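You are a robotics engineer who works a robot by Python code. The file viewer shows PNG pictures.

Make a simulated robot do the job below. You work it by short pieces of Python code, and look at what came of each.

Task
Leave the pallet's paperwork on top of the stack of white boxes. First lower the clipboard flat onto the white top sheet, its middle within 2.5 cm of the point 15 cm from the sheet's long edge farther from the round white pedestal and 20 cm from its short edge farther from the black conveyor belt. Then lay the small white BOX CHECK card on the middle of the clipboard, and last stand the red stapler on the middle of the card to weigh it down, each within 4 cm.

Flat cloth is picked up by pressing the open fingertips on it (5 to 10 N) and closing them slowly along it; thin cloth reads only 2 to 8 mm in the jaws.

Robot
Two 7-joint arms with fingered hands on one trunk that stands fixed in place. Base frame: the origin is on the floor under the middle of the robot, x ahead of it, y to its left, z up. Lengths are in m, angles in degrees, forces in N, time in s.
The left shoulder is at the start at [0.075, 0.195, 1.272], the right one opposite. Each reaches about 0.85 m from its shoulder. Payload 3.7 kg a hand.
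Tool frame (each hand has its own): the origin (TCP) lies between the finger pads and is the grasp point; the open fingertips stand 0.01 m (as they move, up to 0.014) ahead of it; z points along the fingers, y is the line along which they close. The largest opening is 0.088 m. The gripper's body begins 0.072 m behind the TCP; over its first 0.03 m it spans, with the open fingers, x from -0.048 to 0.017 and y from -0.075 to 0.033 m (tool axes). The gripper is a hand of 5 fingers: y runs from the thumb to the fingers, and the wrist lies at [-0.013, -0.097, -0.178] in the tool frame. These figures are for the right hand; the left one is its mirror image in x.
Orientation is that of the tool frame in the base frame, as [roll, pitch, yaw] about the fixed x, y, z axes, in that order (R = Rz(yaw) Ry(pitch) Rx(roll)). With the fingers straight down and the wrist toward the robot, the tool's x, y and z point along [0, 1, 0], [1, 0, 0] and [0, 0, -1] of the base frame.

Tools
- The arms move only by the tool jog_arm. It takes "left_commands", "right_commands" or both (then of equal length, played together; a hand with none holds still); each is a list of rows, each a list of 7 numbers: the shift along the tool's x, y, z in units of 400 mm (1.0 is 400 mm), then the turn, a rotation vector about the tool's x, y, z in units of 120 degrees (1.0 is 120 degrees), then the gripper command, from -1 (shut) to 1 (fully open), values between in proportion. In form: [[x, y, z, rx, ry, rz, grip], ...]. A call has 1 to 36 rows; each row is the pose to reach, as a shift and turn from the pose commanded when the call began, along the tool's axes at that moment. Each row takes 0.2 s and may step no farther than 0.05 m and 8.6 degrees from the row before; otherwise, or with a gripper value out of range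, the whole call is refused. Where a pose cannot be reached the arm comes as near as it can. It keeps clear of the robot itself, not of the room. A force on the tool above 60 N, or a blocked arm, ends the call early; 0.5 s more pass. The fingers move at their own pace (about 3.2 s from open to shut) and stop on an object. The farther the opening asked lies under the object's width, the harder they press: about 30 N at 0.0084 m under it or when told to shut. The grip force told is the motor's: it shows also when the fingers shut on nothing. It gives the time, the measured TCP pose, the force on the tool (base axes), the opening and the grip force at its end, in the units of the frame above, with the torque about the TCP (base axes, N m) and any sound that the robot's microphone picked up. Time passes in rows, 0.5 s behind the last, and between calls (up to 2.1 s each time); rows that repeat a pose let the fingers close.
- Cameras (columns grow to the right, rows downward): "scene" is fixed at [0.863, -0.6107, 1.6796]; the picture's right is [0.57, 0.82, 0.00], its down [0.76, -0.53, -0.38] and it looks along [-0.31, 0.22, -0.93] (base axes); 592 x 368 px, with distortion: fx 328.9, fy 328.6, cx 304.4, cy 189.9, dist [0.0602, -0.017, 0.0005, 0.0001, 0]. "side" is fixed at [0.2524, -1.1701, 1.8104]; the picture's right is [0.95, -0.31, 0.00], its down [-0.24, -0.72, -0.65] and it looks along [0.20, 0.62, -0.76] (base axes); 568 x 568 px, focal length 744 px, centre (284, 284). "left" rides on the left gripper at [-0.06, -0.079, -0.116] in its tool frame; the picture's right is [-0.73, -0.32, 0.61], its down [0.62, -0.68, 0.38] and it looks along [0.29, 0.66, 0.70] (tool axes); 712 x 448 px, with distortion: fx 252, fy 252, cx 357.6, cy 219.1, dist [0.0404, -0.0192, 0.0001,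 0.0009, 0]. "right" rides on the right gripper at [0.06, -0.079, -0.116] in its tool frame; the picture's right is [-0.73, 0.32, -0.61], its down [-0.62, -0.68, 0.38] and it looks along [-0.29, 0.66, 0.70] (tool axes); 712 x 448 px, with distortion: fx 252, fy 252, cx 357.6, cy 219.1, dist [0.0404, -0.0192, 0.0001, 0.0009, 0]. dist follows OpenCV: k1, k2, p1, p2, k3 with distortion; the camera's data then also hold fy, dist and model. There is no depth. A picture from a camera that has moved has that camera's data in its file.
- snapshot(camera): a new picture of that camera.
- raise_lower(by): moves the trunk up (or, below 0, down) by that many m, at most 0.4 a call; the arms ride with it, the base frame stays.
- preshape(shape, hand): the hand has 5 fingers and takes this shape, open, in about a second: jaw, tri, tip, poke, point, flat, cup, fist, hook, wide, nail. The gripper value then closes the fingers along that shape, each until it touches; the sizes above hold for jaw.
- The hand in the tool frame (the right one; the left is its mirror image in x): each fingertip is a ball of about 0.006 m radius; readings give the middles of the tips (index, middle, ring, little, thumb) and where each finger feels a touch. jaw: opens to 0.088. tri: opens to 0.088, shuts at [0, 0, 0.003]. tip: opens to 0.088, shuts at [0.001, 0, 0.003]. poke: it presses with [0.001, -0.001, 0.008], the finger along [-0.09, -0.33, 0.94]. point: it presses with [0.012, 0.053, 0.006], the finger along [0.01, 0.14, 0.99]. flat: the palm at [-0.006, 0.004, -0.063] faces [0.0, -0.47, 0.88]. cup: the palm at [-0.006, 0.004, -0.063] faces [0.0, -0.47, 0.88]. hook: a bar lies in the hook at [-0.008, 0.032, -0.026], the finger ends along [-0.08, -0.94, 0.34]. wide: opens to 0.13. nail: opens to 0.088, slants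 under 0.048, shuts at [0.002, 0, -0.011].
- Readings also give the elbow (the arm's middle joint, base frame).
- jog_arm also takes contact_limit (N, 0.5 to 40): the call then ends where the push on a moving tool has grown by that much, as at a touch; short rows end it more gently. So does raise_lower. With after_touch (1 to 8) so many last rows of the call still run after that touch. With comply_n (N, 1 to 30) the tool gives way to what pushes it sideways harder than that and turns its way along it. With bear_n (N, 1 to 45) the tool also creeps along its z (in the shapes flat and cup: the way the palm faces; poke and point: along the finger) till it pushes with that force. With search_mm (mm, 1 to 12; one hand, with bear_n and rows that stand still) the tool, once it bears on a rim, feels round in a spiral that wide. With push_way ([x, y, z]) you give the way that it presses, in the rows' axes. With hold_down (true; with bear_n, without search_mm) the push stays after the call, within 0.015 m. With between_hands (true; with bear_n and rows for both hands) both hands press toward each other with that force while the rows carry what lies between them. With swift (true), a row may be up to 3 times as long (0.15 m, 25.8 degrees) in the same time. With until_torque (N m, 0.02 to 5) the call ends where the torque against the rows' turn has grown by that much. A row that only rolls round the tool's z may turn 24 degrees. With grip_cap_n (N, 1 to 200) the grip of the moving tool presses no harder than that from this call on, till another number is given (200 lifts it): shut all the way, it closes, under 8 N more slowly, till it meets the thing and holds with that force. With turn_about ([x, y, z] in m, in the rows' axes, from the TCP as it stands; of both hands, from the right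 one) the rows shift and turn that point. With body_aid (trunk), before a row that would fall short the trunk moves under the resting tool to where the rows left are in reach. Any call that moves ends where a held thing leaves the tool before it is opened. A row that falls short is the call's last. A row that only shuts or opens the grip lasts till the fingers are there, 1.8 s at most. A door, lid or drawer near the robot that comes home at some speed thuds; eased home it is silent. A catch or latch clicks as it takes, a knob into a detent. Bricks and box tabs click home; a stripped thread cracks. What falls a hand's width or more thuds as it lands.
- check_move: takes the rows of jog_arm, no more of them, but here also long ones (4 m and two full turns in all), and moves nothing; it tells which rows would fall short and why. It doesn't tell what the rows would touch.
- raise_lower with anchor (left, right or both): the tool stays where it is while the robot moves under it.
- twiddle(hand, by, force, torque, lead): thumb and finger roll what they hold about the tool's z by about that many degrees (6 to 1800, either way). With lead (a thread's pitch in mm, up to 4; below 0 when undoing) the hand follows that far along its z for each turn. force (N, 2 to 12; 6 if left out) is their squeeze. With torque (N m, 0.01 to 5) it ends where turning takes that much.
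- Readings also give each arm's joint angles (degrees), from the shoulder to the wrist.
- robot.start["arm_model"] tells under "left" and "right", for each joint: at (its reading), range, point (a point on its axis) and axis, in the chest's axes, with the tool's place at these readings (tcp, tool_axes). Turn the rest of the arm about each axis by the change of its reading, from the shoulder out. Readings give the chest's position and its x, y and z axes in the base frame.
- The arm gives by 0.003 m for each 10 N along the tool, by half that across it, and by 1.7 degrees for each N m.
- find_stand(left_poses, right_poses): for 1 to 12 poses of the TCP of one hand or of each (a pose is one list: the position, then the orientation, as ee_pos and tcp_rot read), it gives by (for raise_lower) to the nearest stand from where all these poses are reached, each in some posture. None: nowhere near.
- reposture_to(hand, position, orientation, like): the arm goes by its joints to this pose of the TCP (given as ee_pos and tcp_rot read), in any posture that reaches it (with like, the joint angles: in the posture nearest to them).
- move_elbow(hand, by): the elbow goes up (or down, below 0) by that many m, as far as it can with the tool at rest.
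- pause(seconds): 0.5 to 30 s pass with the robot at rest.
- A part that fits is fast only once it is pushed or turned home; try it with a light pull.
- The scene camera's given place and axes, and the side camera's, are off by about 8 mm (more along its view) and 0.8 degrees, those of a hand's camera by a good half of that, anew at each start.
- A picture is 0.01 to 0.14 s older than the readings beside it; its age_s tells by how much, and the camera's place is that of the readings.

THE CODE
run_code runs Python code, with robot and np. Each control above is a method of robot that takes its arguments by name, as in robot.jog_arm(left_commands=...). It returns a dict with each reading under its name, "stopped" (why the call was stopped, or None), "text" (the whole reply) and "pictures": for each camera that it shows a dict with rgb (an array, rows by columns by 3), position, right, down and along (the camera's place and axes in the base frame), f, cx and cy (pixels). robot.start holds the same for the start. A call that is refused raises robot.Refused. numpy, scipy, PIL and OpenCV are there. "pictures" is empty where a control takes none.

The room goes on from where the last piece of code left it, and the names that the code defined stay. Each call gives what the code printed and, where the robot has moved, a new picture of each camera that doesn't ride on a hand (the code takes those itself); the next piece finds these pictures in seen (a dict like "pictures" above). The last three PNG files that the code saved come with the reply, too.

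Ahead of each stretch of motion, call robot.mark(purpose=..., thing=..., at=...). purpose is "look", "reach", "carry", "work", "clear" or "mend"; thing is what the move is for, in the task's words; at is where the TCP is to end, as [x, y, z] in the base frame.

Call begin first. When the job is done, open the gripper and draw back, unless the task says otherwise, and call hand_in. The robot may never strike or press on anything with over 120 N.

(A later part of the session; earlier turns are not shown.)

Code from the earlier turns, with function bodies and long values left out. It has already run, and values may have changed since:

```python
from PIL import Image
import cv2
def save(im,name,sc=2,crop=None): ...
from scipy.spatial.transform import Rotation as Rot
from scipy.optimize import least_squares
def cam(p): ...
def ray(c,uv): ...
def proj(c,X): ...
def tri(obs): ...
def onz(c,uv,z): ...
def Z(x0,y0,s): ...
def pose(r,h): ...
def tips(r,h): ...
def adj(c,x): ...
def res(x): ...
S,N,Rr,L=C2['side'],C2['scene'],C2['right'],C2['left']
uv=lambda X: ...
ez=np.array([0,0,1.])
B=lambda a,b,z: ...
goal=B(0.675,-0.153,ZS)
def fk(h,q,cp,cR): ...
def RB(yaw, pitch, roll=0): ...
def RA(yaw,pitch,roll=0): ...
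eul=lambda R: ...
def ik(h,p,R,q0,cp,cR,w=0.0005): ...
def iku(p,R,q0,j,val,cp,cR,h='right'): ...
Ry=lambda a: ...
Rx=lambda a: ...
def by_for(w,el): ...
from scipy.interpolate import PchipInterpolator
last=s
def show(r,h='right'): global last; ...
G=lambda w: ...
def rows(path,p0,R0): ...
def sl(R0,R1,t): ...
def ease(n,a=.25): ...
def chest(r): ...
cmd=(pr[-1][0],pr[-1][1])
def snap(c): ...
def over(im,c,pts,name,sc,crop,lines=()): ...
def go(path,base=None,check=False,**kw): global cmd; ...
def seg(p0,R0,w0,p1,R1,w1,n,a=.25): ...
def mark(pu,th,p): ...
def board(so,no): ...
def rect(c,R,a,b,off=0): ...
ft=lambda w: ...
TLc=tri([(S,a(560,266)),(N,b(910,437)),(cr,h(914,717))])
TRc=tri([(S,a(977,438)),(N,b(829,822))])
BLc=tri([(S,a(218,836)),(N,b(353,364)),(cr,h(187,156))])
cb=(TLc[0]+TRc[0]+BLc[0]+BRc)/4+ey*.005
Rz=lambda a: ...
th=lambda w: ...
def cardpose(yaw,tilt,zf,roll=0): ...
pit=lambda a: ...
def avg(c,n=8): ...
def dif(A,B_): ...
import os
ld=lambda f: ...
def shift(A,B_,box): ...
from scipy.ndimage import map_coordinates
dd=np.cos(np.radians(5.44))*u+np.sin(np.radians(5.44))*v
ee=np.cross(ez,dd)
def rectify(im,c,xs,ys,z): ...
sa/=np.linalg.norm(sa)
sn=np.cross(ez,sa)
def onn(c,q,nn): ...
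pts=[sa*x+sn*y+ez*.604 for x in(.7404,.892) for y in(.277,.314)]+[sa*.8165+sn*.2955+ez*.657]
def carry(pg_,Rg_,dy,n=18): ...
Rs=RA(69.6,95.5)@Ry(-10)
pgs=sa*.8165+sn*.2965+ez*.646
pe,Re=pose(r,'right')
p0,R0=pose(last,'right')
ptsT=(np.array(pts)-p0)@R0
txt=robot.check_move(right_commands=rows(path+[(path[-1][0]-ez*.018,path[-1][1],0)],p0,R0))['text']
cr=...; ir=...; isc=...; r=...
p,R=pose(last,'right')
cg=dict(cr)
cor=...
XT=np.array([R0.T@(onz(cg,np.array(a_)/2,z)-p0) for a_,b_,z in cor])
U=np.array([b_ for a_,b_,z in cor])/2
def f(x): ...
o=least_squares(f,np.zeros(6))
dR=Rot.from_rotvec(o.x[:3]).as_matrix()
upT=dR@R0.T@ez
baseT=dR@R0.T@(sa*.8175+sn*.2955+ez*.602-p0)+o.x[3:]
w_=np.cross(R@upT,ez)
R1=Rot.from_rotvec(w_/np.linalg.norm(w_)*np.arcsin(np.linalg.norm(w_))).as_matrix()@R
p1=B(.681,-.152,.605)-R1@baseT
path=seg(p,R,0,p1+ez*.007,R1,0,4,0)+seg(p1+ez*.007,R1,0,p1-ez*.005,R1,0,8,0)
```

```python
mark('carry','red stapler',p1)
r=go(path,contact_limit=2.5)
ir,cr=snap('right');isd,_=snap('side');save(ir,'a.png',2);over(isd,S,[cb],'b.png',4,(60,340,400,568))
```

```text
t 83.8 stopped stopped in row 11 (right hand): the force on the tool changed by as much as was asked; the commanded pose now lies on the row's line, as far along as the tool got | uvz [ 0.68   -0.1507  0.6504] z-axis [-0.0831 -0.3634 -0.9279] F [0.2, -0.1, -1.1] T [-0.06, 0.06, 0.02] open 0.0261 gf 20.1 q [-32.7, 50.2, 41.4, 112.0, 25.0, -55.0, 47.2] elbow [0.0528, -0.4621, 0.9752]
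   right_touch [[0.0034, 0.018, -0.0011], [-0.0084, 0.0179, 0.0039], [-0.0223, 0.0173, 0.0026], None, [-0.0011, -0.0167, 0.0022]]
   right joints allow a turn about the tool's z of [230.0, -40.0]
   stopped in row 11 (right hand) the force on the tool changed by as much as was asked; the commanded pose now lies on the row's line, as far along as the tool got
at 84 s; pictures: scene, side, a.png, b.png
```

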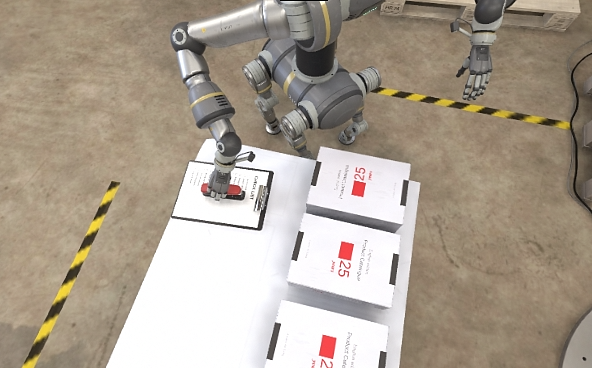

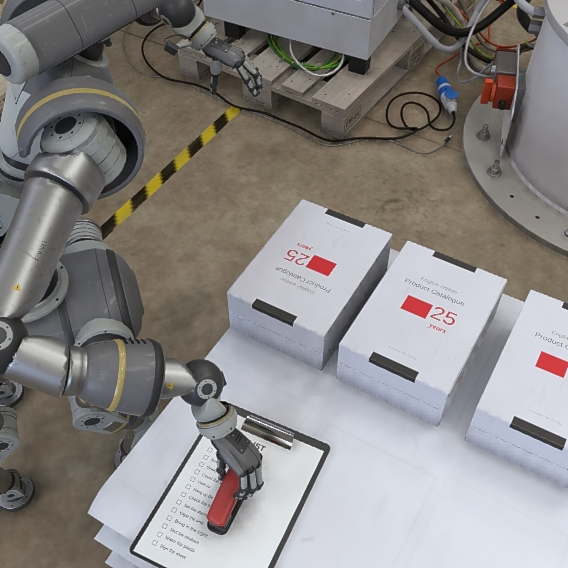

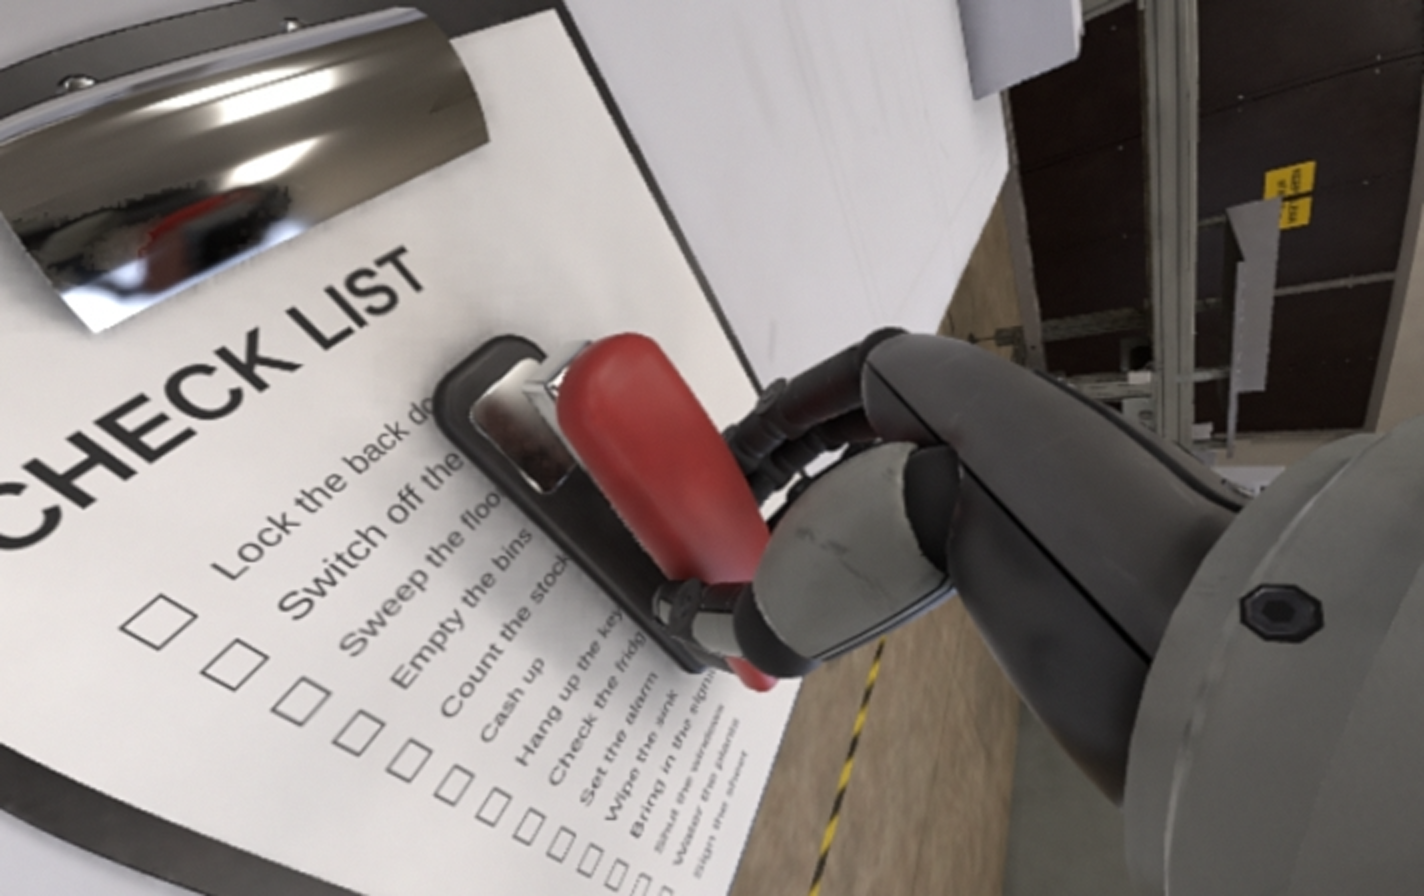

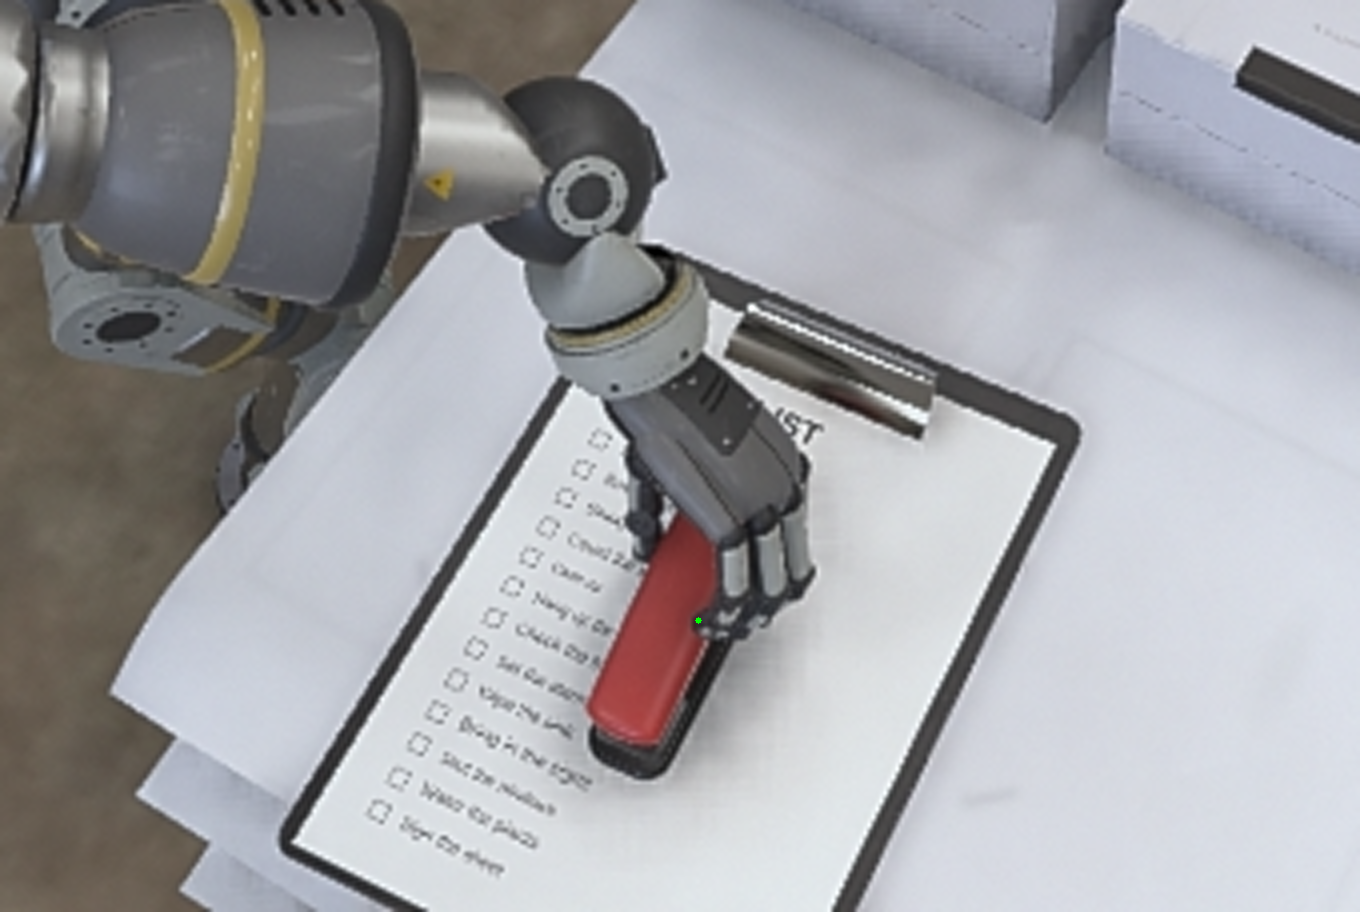

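```python
p0,R0=pose(last,'right');pa=p0-ez*.0015;pend=B(.60,-.07,.80);Rend=sl(R0,RA(15,85),.7)
path=[(pa,R0,0),(pa,R0,.026),(pa,R0,.032),(pa,R0,.038),(pa,R0,.044),(pa,R0,.05),(pa,R0,.056)]
fz=PchipInterpolator([0,.35,.7,1],[pa[2],.712,.77,.80]);fs=PchipInterpolator([0,.3,.7,1],[0,.02,.52,1])
for t in ease(13):
    k=float(fs(t));p=pa+(pend-pa)*k;p[2]=fz(t);path.append((p,sl(R0,Rend,k),min(.088,.062+.05*t)))
txt=robot.check_move(right_commands=rows(path,p0,R0))['text'];print(txt)
if txt.startswith('every'):
    mark('clear','red stapler',pend)
    r=go(path)
    ir,cr=snap('right');isd,_=snap('side');isc,_=snap('scene');pp=[goal+ez*.003]
    over(ir,cr,pp,'a.png',2,(0,0,712,448));over(isd,S,pp,'b.png',4,(80,340,420,568));over(isc,N,pp,'c.png',7,(140,110,300,280))
```

```text
every row is in reach
right fingertips at the last pose, as now bent (base frame): [[0.365, -0.502, 0.796], [0.359, -0.515, 0.796], [0.349, -0.525, 0.802], [0.34, -0.532, 0.813], [0.329, -0.484, 0.797]]
t 89.8 stopped None | uvz [ 0.6017 -0.0709  0.7986] z-axis [ 0.0355 -0.0938 -0.995 ] F [-0.5, -0.1, -0.3] T [0.03, -0.01, 0.03] open 0.0878 gf 0.1 q [-43.9, 31.4, 67.6, 143.8, 42.9, -57.2, 40.7] elbow [-0.0304, -0.3916, 1.0124]
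   right joints allow a turn about the tool's z of [0.0, -230.0]
at 90 s; pictures: scene, side, a.png, b.png, c.png
```

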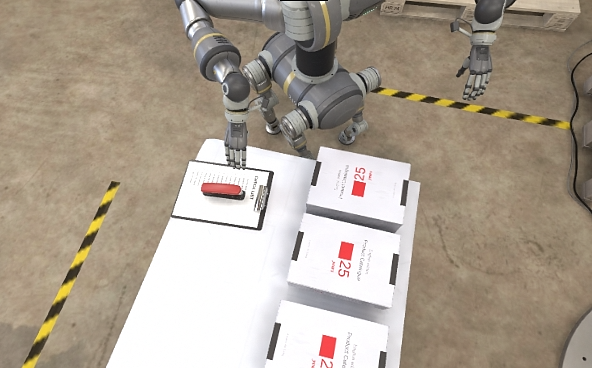

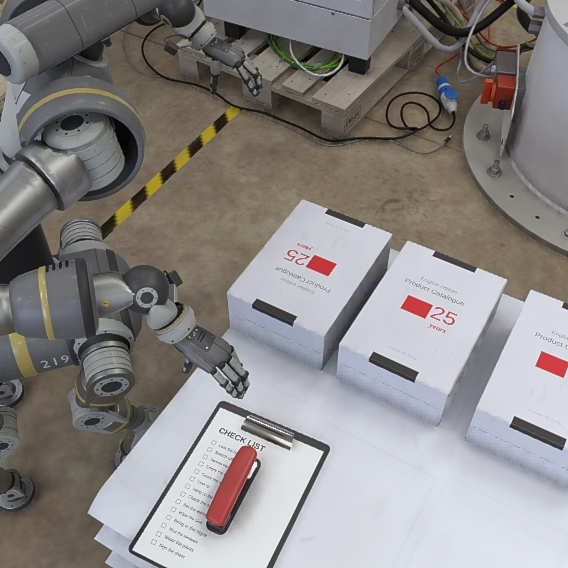

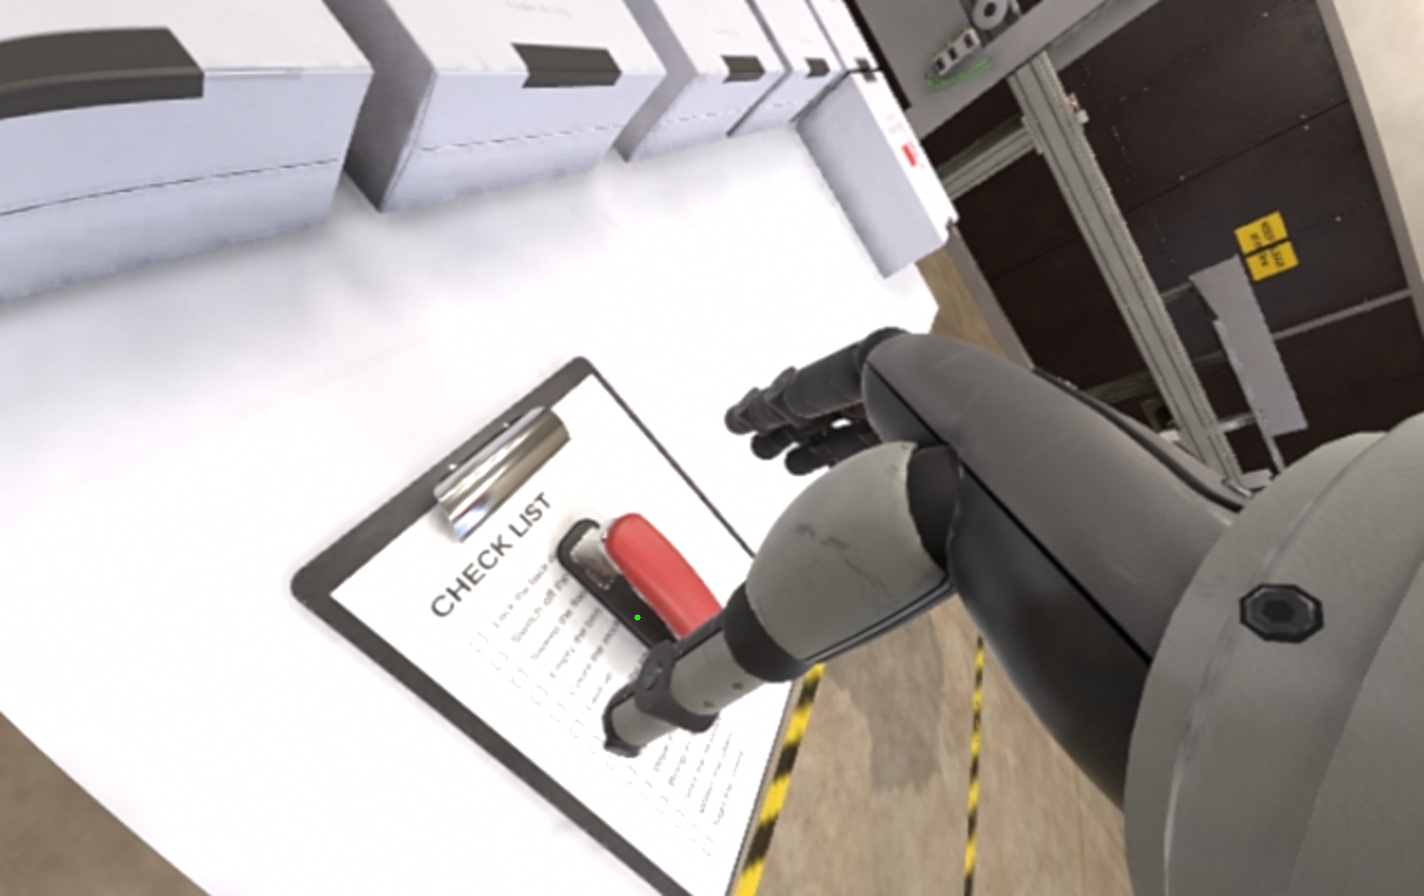

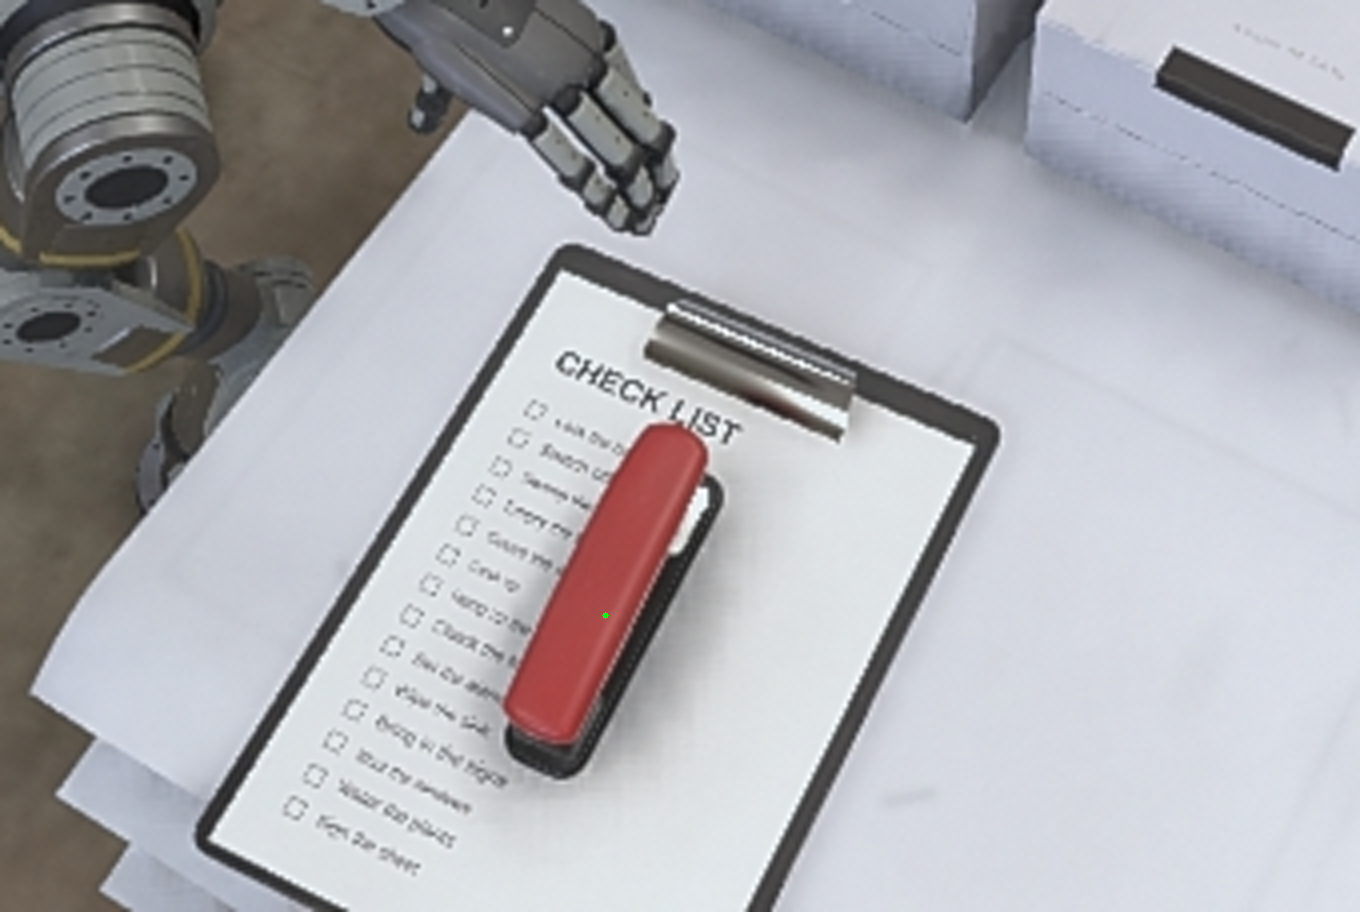

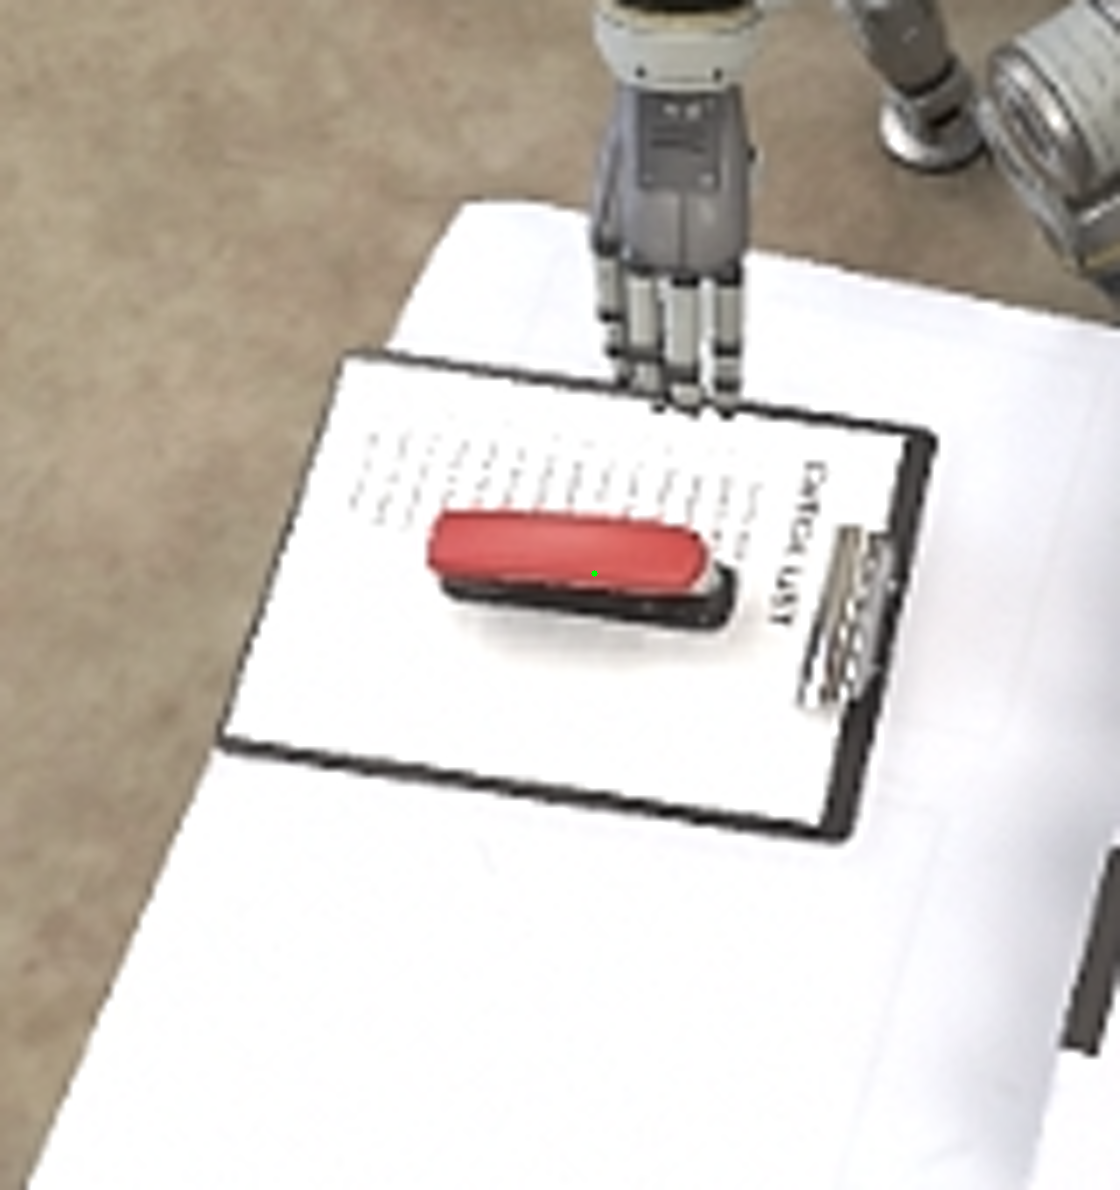

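```python
fs_=sorted(f for f in os.listdir('pics') if f.endswith('.png'));print(fs_[fs_.index('193_left.png'):])
print(Image.open('pics/104_right.png').info)
A2=avg('side',4)
for f in [f for f in fs_[fs_.index('193_left.png'):] if 'side' in f]:
    im=ld(f);print(f,[shift(im,A2,b_) for b_ in((305,428,335,465),(126,530,165,566))])
a=Z(80,340,4);b=Z(140,110,7)
pc_=np.array([onz(N,b(*q),.606) for q in[(906,437),(821,823),(224,736),(345,360)]]);print('clipboard',uv(pc_.mean(0)+ee*.005))
print('stapler',uv(np.mean([onz(S,a(*q),.608) for q in[(530,772),(700,472)]],0)),[uv(onz(N,b(*q),.608)) for q in[(440,598),(728,630)]])
save(ld('104_right.png').astype(np.uint8),'a.png',8,(60,0,220,140));save(ld('107_right.png').astype(np.uint8),'b.png',8,(40,55,200,195));save(ld('104_right.png').astype(np.uint8),'c.png',7,(330,230,540,420))
```

```text
['193_left.png', '195_scene.png', '195_side.png', '197_right.png', '198_side.png', '199_scene.png', '200_scene.png', '200_side.png', '202_right.png', '203_scene.png', '204_scene.png', '204_side.png', '212_scene.png', '212_side.png', '214_right.png', '215_scene.png', '216_scene.png', '216_side.png', '223_scene.png', '223_side.png', '226_right.png', '227_scene.png', '228_scene.png', '228_side.png', '231_right.png', '232_side.png', '233_scene.png', '234_scene.png', '234_side.png', '236_scene.png', '236_side.png', '238_right.png', '239_side.png', '240_scene.png', '240_side.png', '243_right.png', '244_side.png', '245_scene.png', '246_scene.png', '246_side.png']
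{}
195_side.png [array([ 0.2907, -1.4493]), array([ 1.5277, -0.3176])]
198_side.png [array([ 0.1096, -0.3824]), array([ 1.6223, -0.335 ])]
200_side.png [array([ 0.1102, -0.3825]), array([ 1.6228, -0.3348])]
204_side.png [array([ 0.1122, -0.3851]), array([ 1.6213, -0.3357])]
212_side.png [array([ 0.1104, -0.3822]), array([ 1.6241, -0.3343])]
216_side.png [array([ 0.0588, -0.2124]), array([ 1.6222, -0.3363])]
223_side.png [array([ 0.0605, -0.2125]), array([ 1.6195, -0.3354])]
228_side.png [array([ 0.2096, -0.748 ]), array([ 1.622 , -0.3451])]
232_side.png [array([ 0.2317, -1.4361]), array([ 1.682 , -0.3247])]
234_side.png [array([ 0.232 , -1.4366]), array([ 1.6836, -0.3266])]
236_side.png [array([ 0.2322, -1.4369]), array([ 1.6822, -0.3243])]
239_side.png [array([ 0.3842, -0.3137]), array([0.9409, 0.6645])]
240_side.png [array([ 0.3821, -0.3156]), array([0.9411, 0.6651])]
244_side.png [array([0.0007, 0.0015]), array([-0.0008, -0.0006])]
246_side.png [array([0.0011, 0.0007]), array([ 0.002 , -0.0007])]
clipboard [ 0.6815 -0.1558  0.606 ]
stapler [ 0.6809 -0.1517  0.608 ] [array([ 0.7065, -0.223 ,  0.608 ]), array([ 0.6893, -0.077 ,  0.608 ])]
at 90 s; pictures: a.png, b.png, c.png
```

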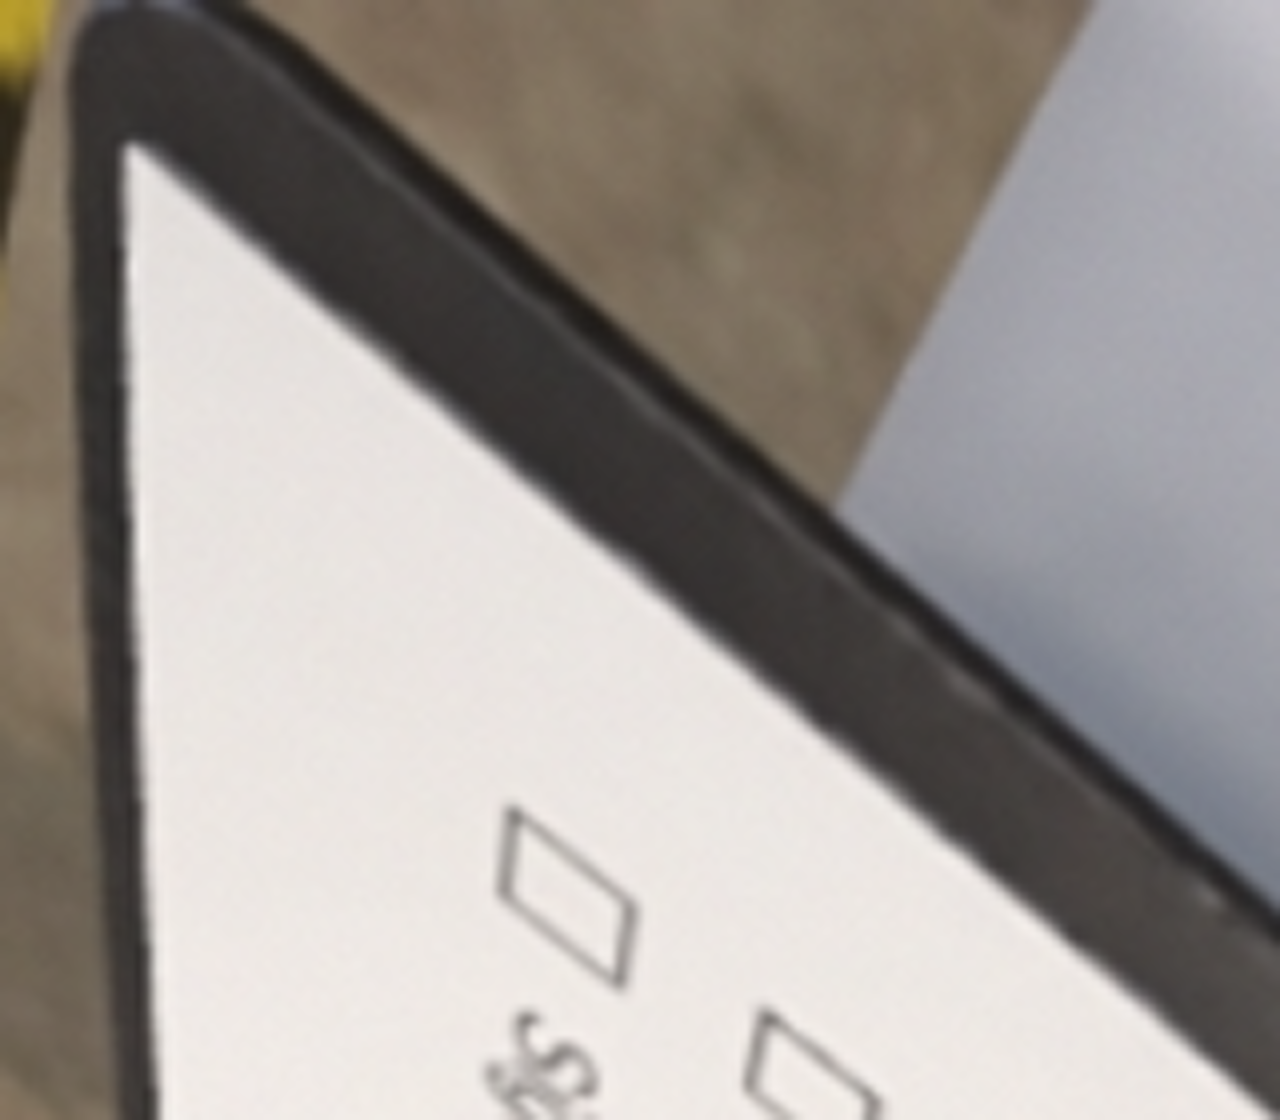

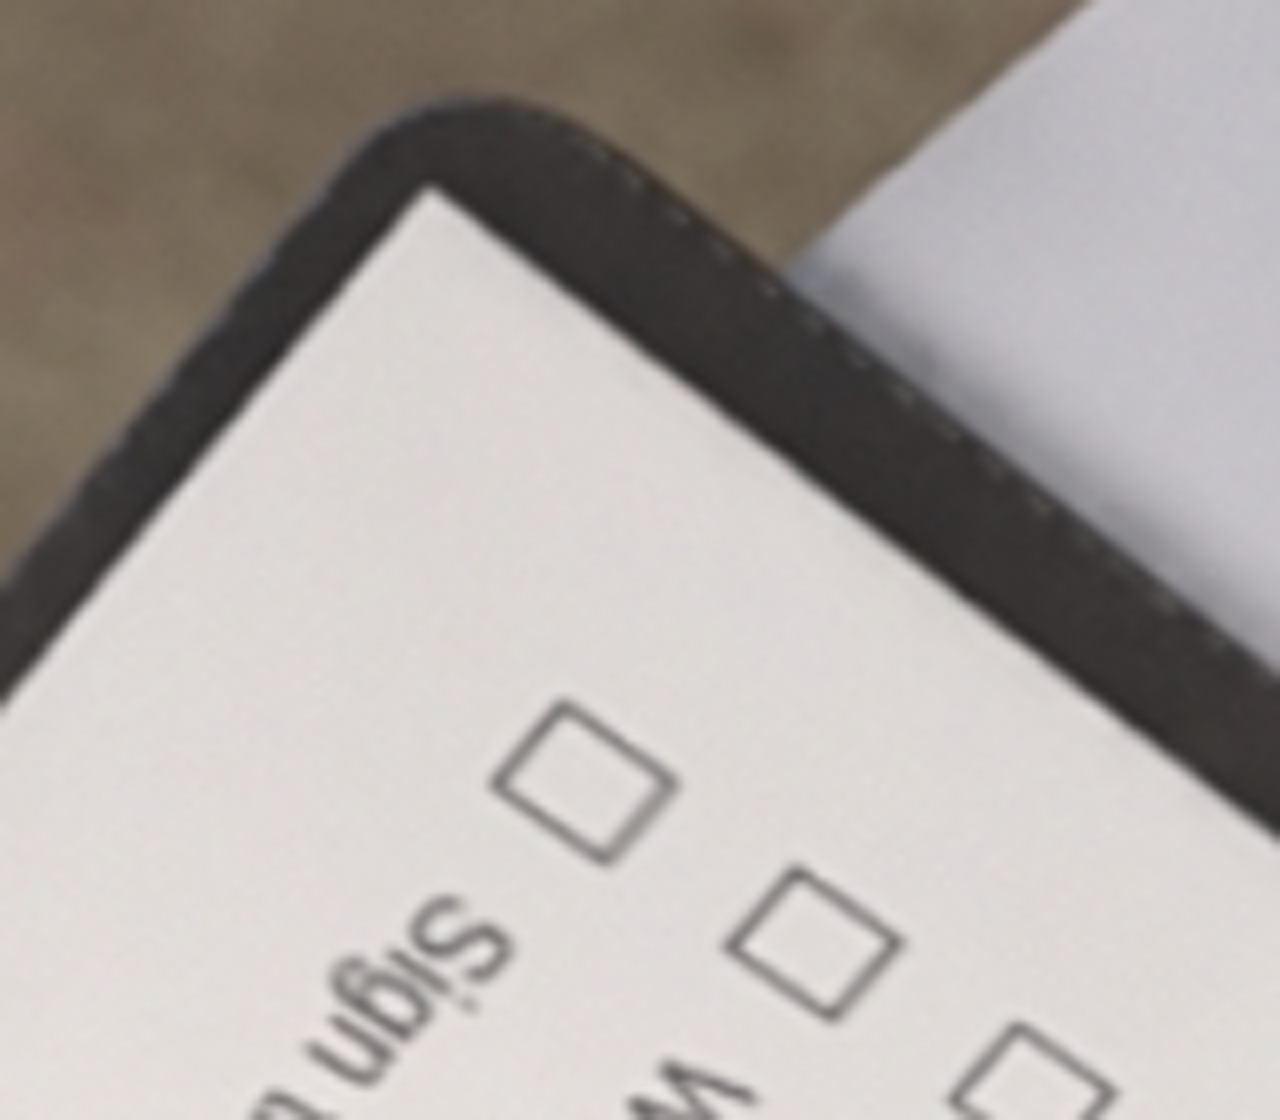

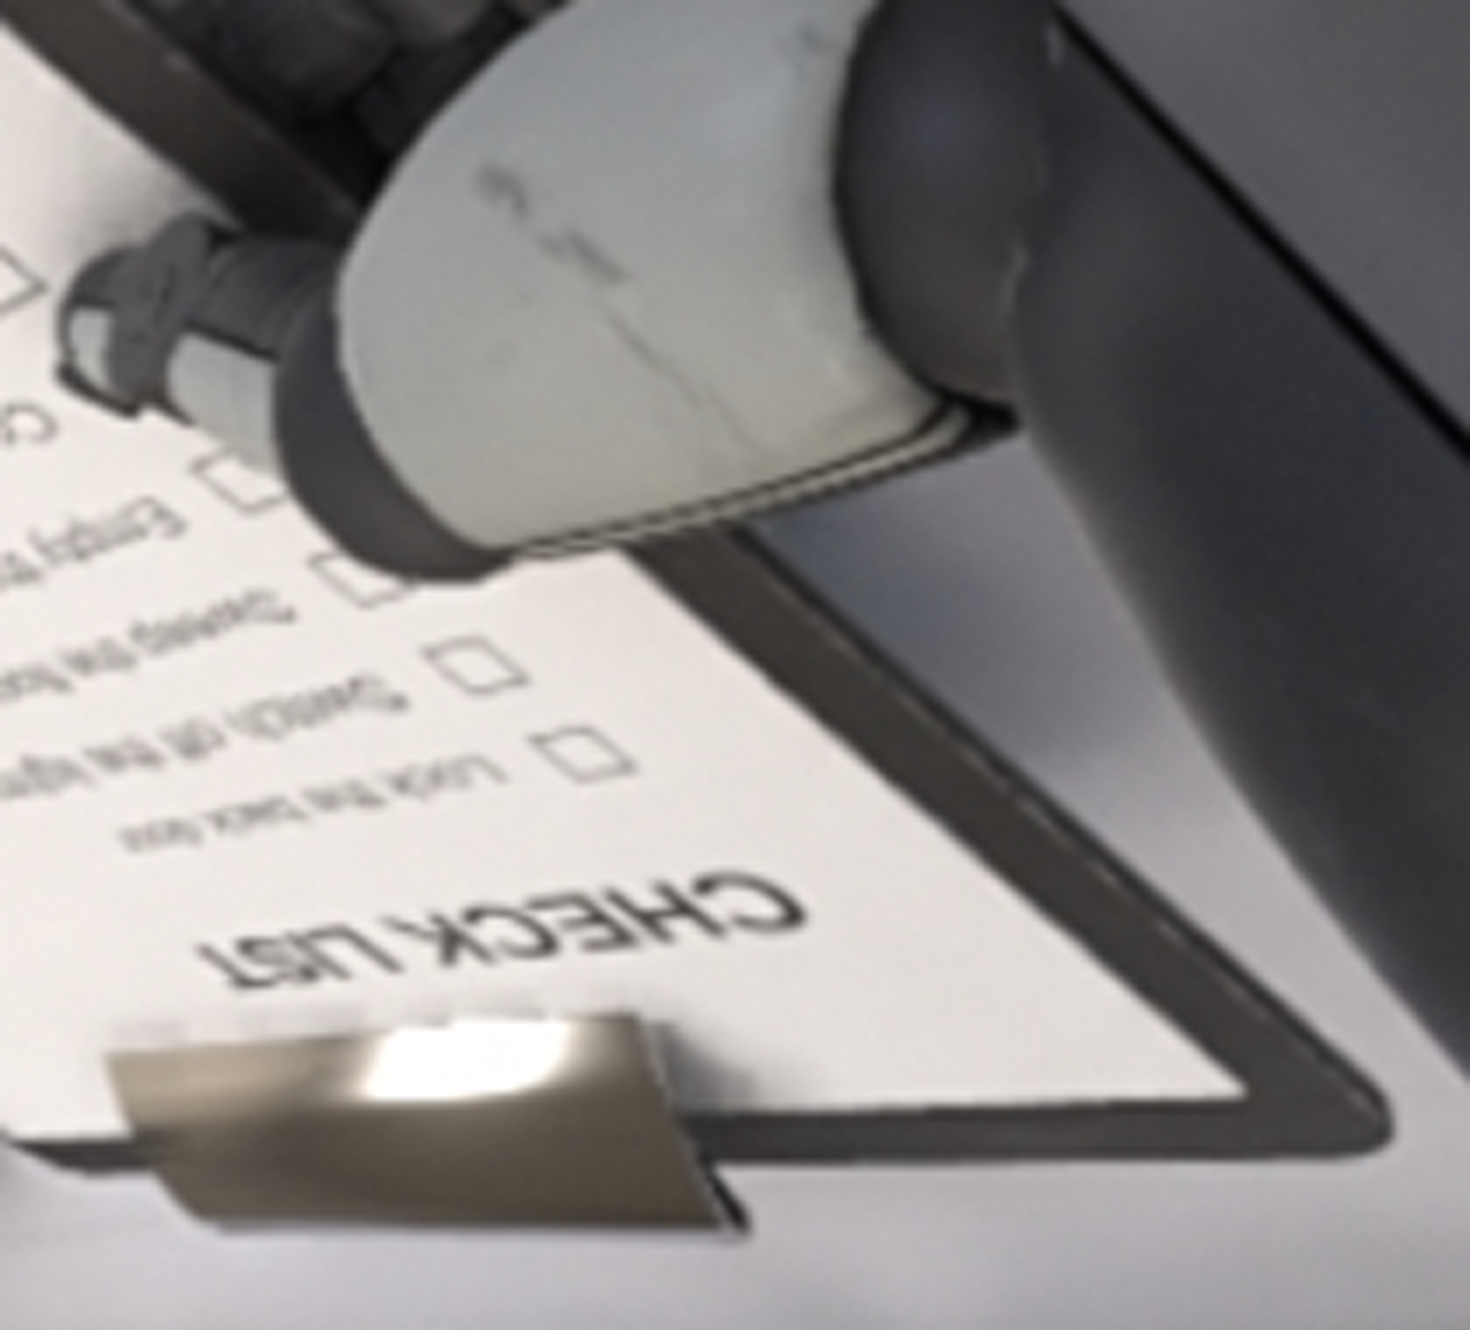

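```python
def samp(im,c,X):
    q=proj(c,X)-.5;return map_coordinates(cv2.GaussianBlur(im.mean(2),(0,0),.8),[q[:,1],q[:,0]],order=3,mode='nearest')
def edgepos(im,c,o,nrm,tan,L=.015):
    xs=np.arange(-.016,.0161,.0005);X=np.array([o+nrm*x+tan*y for y in np.arange(-L,L,.002) for x in xs]);g=samp(im,c,X).reshape(-1,len(xs)).mean(0)
    w=np.clip((min(g[:4].mean(),g[-4:].mean())+g.min())/2+15-g,0,None);return (w*xs).sum()/w.sum()*1000
c0=cb*[1,1,0]+ez*.605
for cn_,c,fl in(('side',S,('117_side.png','169_side.png','236_side.png','239_side.png','244_side.png')),('scene',N,('117_scene.png','177_scene.png','236_scene.png','240_scene.png','245_scene.png'))):
    ref=None
    for f in fl:
        im=ld(f);e=np.array([edgepos(im,c,c0+dd*x+ee*y,dd,ee) for x,y in((-.108,-.13),(-.108,.125),(.11,-.09),(.11,.125))]+[edgepos(im,c,c0+dd*x+ee*y,ee,dd,.01) for x,y in((-.085,-.157),(.08,.152))])
        ref=e if ref is None else ref;print(f,np.round(e-ref,2))
save(np.clip(128+3*(ld('244_side.png')-ld('239_side.png')),0,255).astype(np.uint8),'a.png',5,(110,380,350,568))
```

```text
117_side.png [0. 0. 0. 0. 0. 0.]
169_side.png [-0.06  0.05 -0.07  0.03  0.11  0.06]
236_side.png [ 0.05  6.48 -0.03 -0.06  0.15  0.17]
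239_side.png [-0.43 14.26 -0.07  0.97 -1.9  -2.68]
244_side.png [-2.53  0.66 -2.39  0.61 -1.67 -3.5 ]
117_scene.png [0. 0. 0. 0. 0. 0.]
177_scene.png [-0.07  0.59  0.   -0.06 -0.04  0.01]
236_scene.png [-0.04  0.69  0.04 -0.15  0.12  0.05]
240_scene.png [-0.33  1.72 -0.23  0.79 -0.82 -2.78]
245_scene.png [-2.48  1.34 -2.01  0.45 -1.31 -3.55]
at 90 s; pictures: a.png
```

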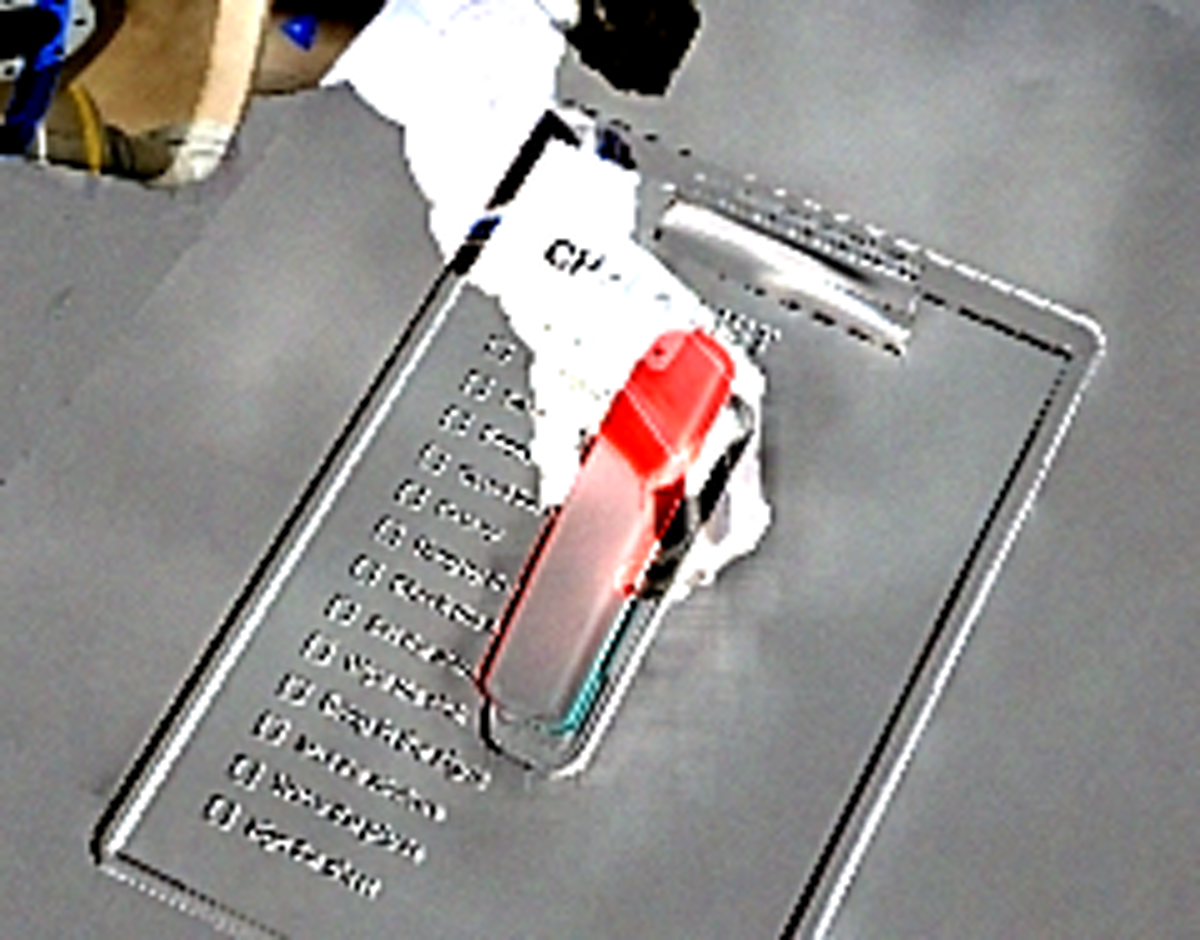

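```python
def norm(im):
    g=np.log(cv2.GaussianBlur(im.mean(2),(0,0),.7)+5);return g-cv2.GaussianBlur(g,(0,0),2.5)
def sh2(a,b,box):
    x0,y0,x1,y1=box;gy,gx=np.gradient(b);c=lambda m:m[y0:y1,x0:x1].ravel()
    return np.linalg.lstsq(np.c_[-c(gx),-c(gy),c(b)],c(a),rcond=None)[0][:2]
boxes=dict(BL=(127,535,165,566),text=(146,512,182,552),TL=(208,394,236,413),TR=(308,430,334,462),sheet=(84,490,122,560),floor=(20,520,80,565),tape=(365,348,425,385),box1=(250,295,300,330))
ref=norm(ld('119_side.png'));print(list(boxes))
for k in (108,117,122,130,133,137,143,149,154,160,166,169,198,216,228,232):
    a_=norm(ld('%03d_side.png'%k));print(k,' | '.join('%5.2f %5.2f'%tuple(sh2(a_,ref,b_)) for b_ in boxes.values()))
for nme,X in(('BL',BLc[0]),('TL',TLc[0]),('TR',TRc[0])):print(nme,proj(S,X+ez*.001)-proj(S,X))
ims=[np.clip(128+5*(ld(f)-ld('119_side.png')),0,255).astype(np.uint8)[470:568,80:210] for f in('137_side.png','160_side.png','166_side.png','198_side.png')]
save(np.vstack([np.hstack(ims[:2]),np.hstack(ims[2:])]),'a.png',5)
```

```text
['BL', 'text', 'TL', 'TR', 'sheet', 'floor', 'tape', 'box1']
108 -0.01  0.00 | -0.01 -0.01 | -0.02 -0.00 |  0.01 -0.01 |  0.01 -0.00 |  0.02 -0.00 |  0.00 -0.02 | -0.27 -0.48
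117 -0.00 -0.00 | -0.00  0.00 |  0.00  0.00 |  0.00  0.00 |  0.00  0.00 |  0.01 -0.01 | -0.01 -0.03 | -0.28 -0.15
122  0.00  0.00 |  0.00  0.00 |  0.01  0.01 |  0.01 -0.00 |  0.00  0.00 |  0.01 -0.01 | -0.04  0.06 |  0.09 -0.10
130 -0.00  0.00 | -0.00  0.00 |  0.07  0.03 |  0.01 -0.01 |  0.01  0.00 |  0.01  0.02 |  0.01 -0.04 | -0.17 -0.29
133 -0.00  0.00 | -0.00  0.00 |  0.05  0.03 |  0.01 -0.01 |  0.00  0.00 |  0.01  0.00 | -0.03  0.03 | -0.28 -0.50
137  0.00 -0.00 | -0.00 -0.00 | -0.00  0.00 | -0.00 -0.00 | -0.00  0.01 |  0.02 -0.03 |  0.03  0.08 | -0.27 -0.45
143 -0.00  0.01 | -0.01 -0.00 | -0.00 -0.00 |  0.01  0.04 |  0.01 -0.00 |  0.00  0.02 |  0.00  0.05 | -0.27 -0.48
149 -0.01  0.01 | -0.01 -0.00 |  0.02 -0.01 |  0.03 -0.02 |  0.01 -0.00 | -0.03 -0.01 |  0.20  0.20 | -0.27 -0.49
154 -0.01  0.01 | -0.01 -0.01 | -0.03  0.01 |  0.02 -0.01 |  0.01 -0.00 |  0.05 -0.01 |  0.11  0.03 | -0.26 -0.47
160 -0.00 -0.00 | -0.01 -0.00 | -0.00  0.01 |  0.01 -0.01 |  0.02  0.00 |  0.03 -0.00 | -0.00  0.00 | -0.27 -0.48
166 -0.02 -0.06 | -0.00 -0.04 |  0.02 -0.00 |  0.02 -0.00 |  0.04 -0.01 |  0.03 -0.03 |  0.00 -0.03 | -0.27 -0.48
169 -0.02 -0.06 | -0.00 -0.04 |  0.02  0.00 |  0.02 -0.00 |  0.03 -0.01 |  0.04 -0.03 |  0.00 -0.03 | -0.27 -0.48
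198  0.01 -0.05 |  0.01 -0.03 | -0.08  0.13 | -0.14 -0.00 |  0.02 -0.01 |  0.04 -0.03 |  0.02 -0.01 | -0.27 -0.48
216  0.01 -0.05 |  0.01 -0.03 | -0.04  0.10 | -0.16 -0.08 |  0.02 -0.01 |  0.00 -0.03 |  0.01 -0.02 | -0.27 -0.48
228  0.05 -0.07 |  0.04 -0.05 |  0.04 -0.01 | -0.11  0.21 |  0.03 -0.02 |  0.01  0.01 |  0.01 -0.02 | -0.27 -0.48
232  0.04 -0.04 |  0.03 -0.04 |  0.21 -0.09 |  0.02 -0.03 |  0.06 -0.02 |  0.02 -0.01 |  0.01 -0.05 | -0.29 -0.51
BL [[-0.0956 -0.2329]]
TL [[-0.0366 -0.2813]]
TR [[ 0.0214 -0.2703]]
at 90 s; pictures: a.png
```

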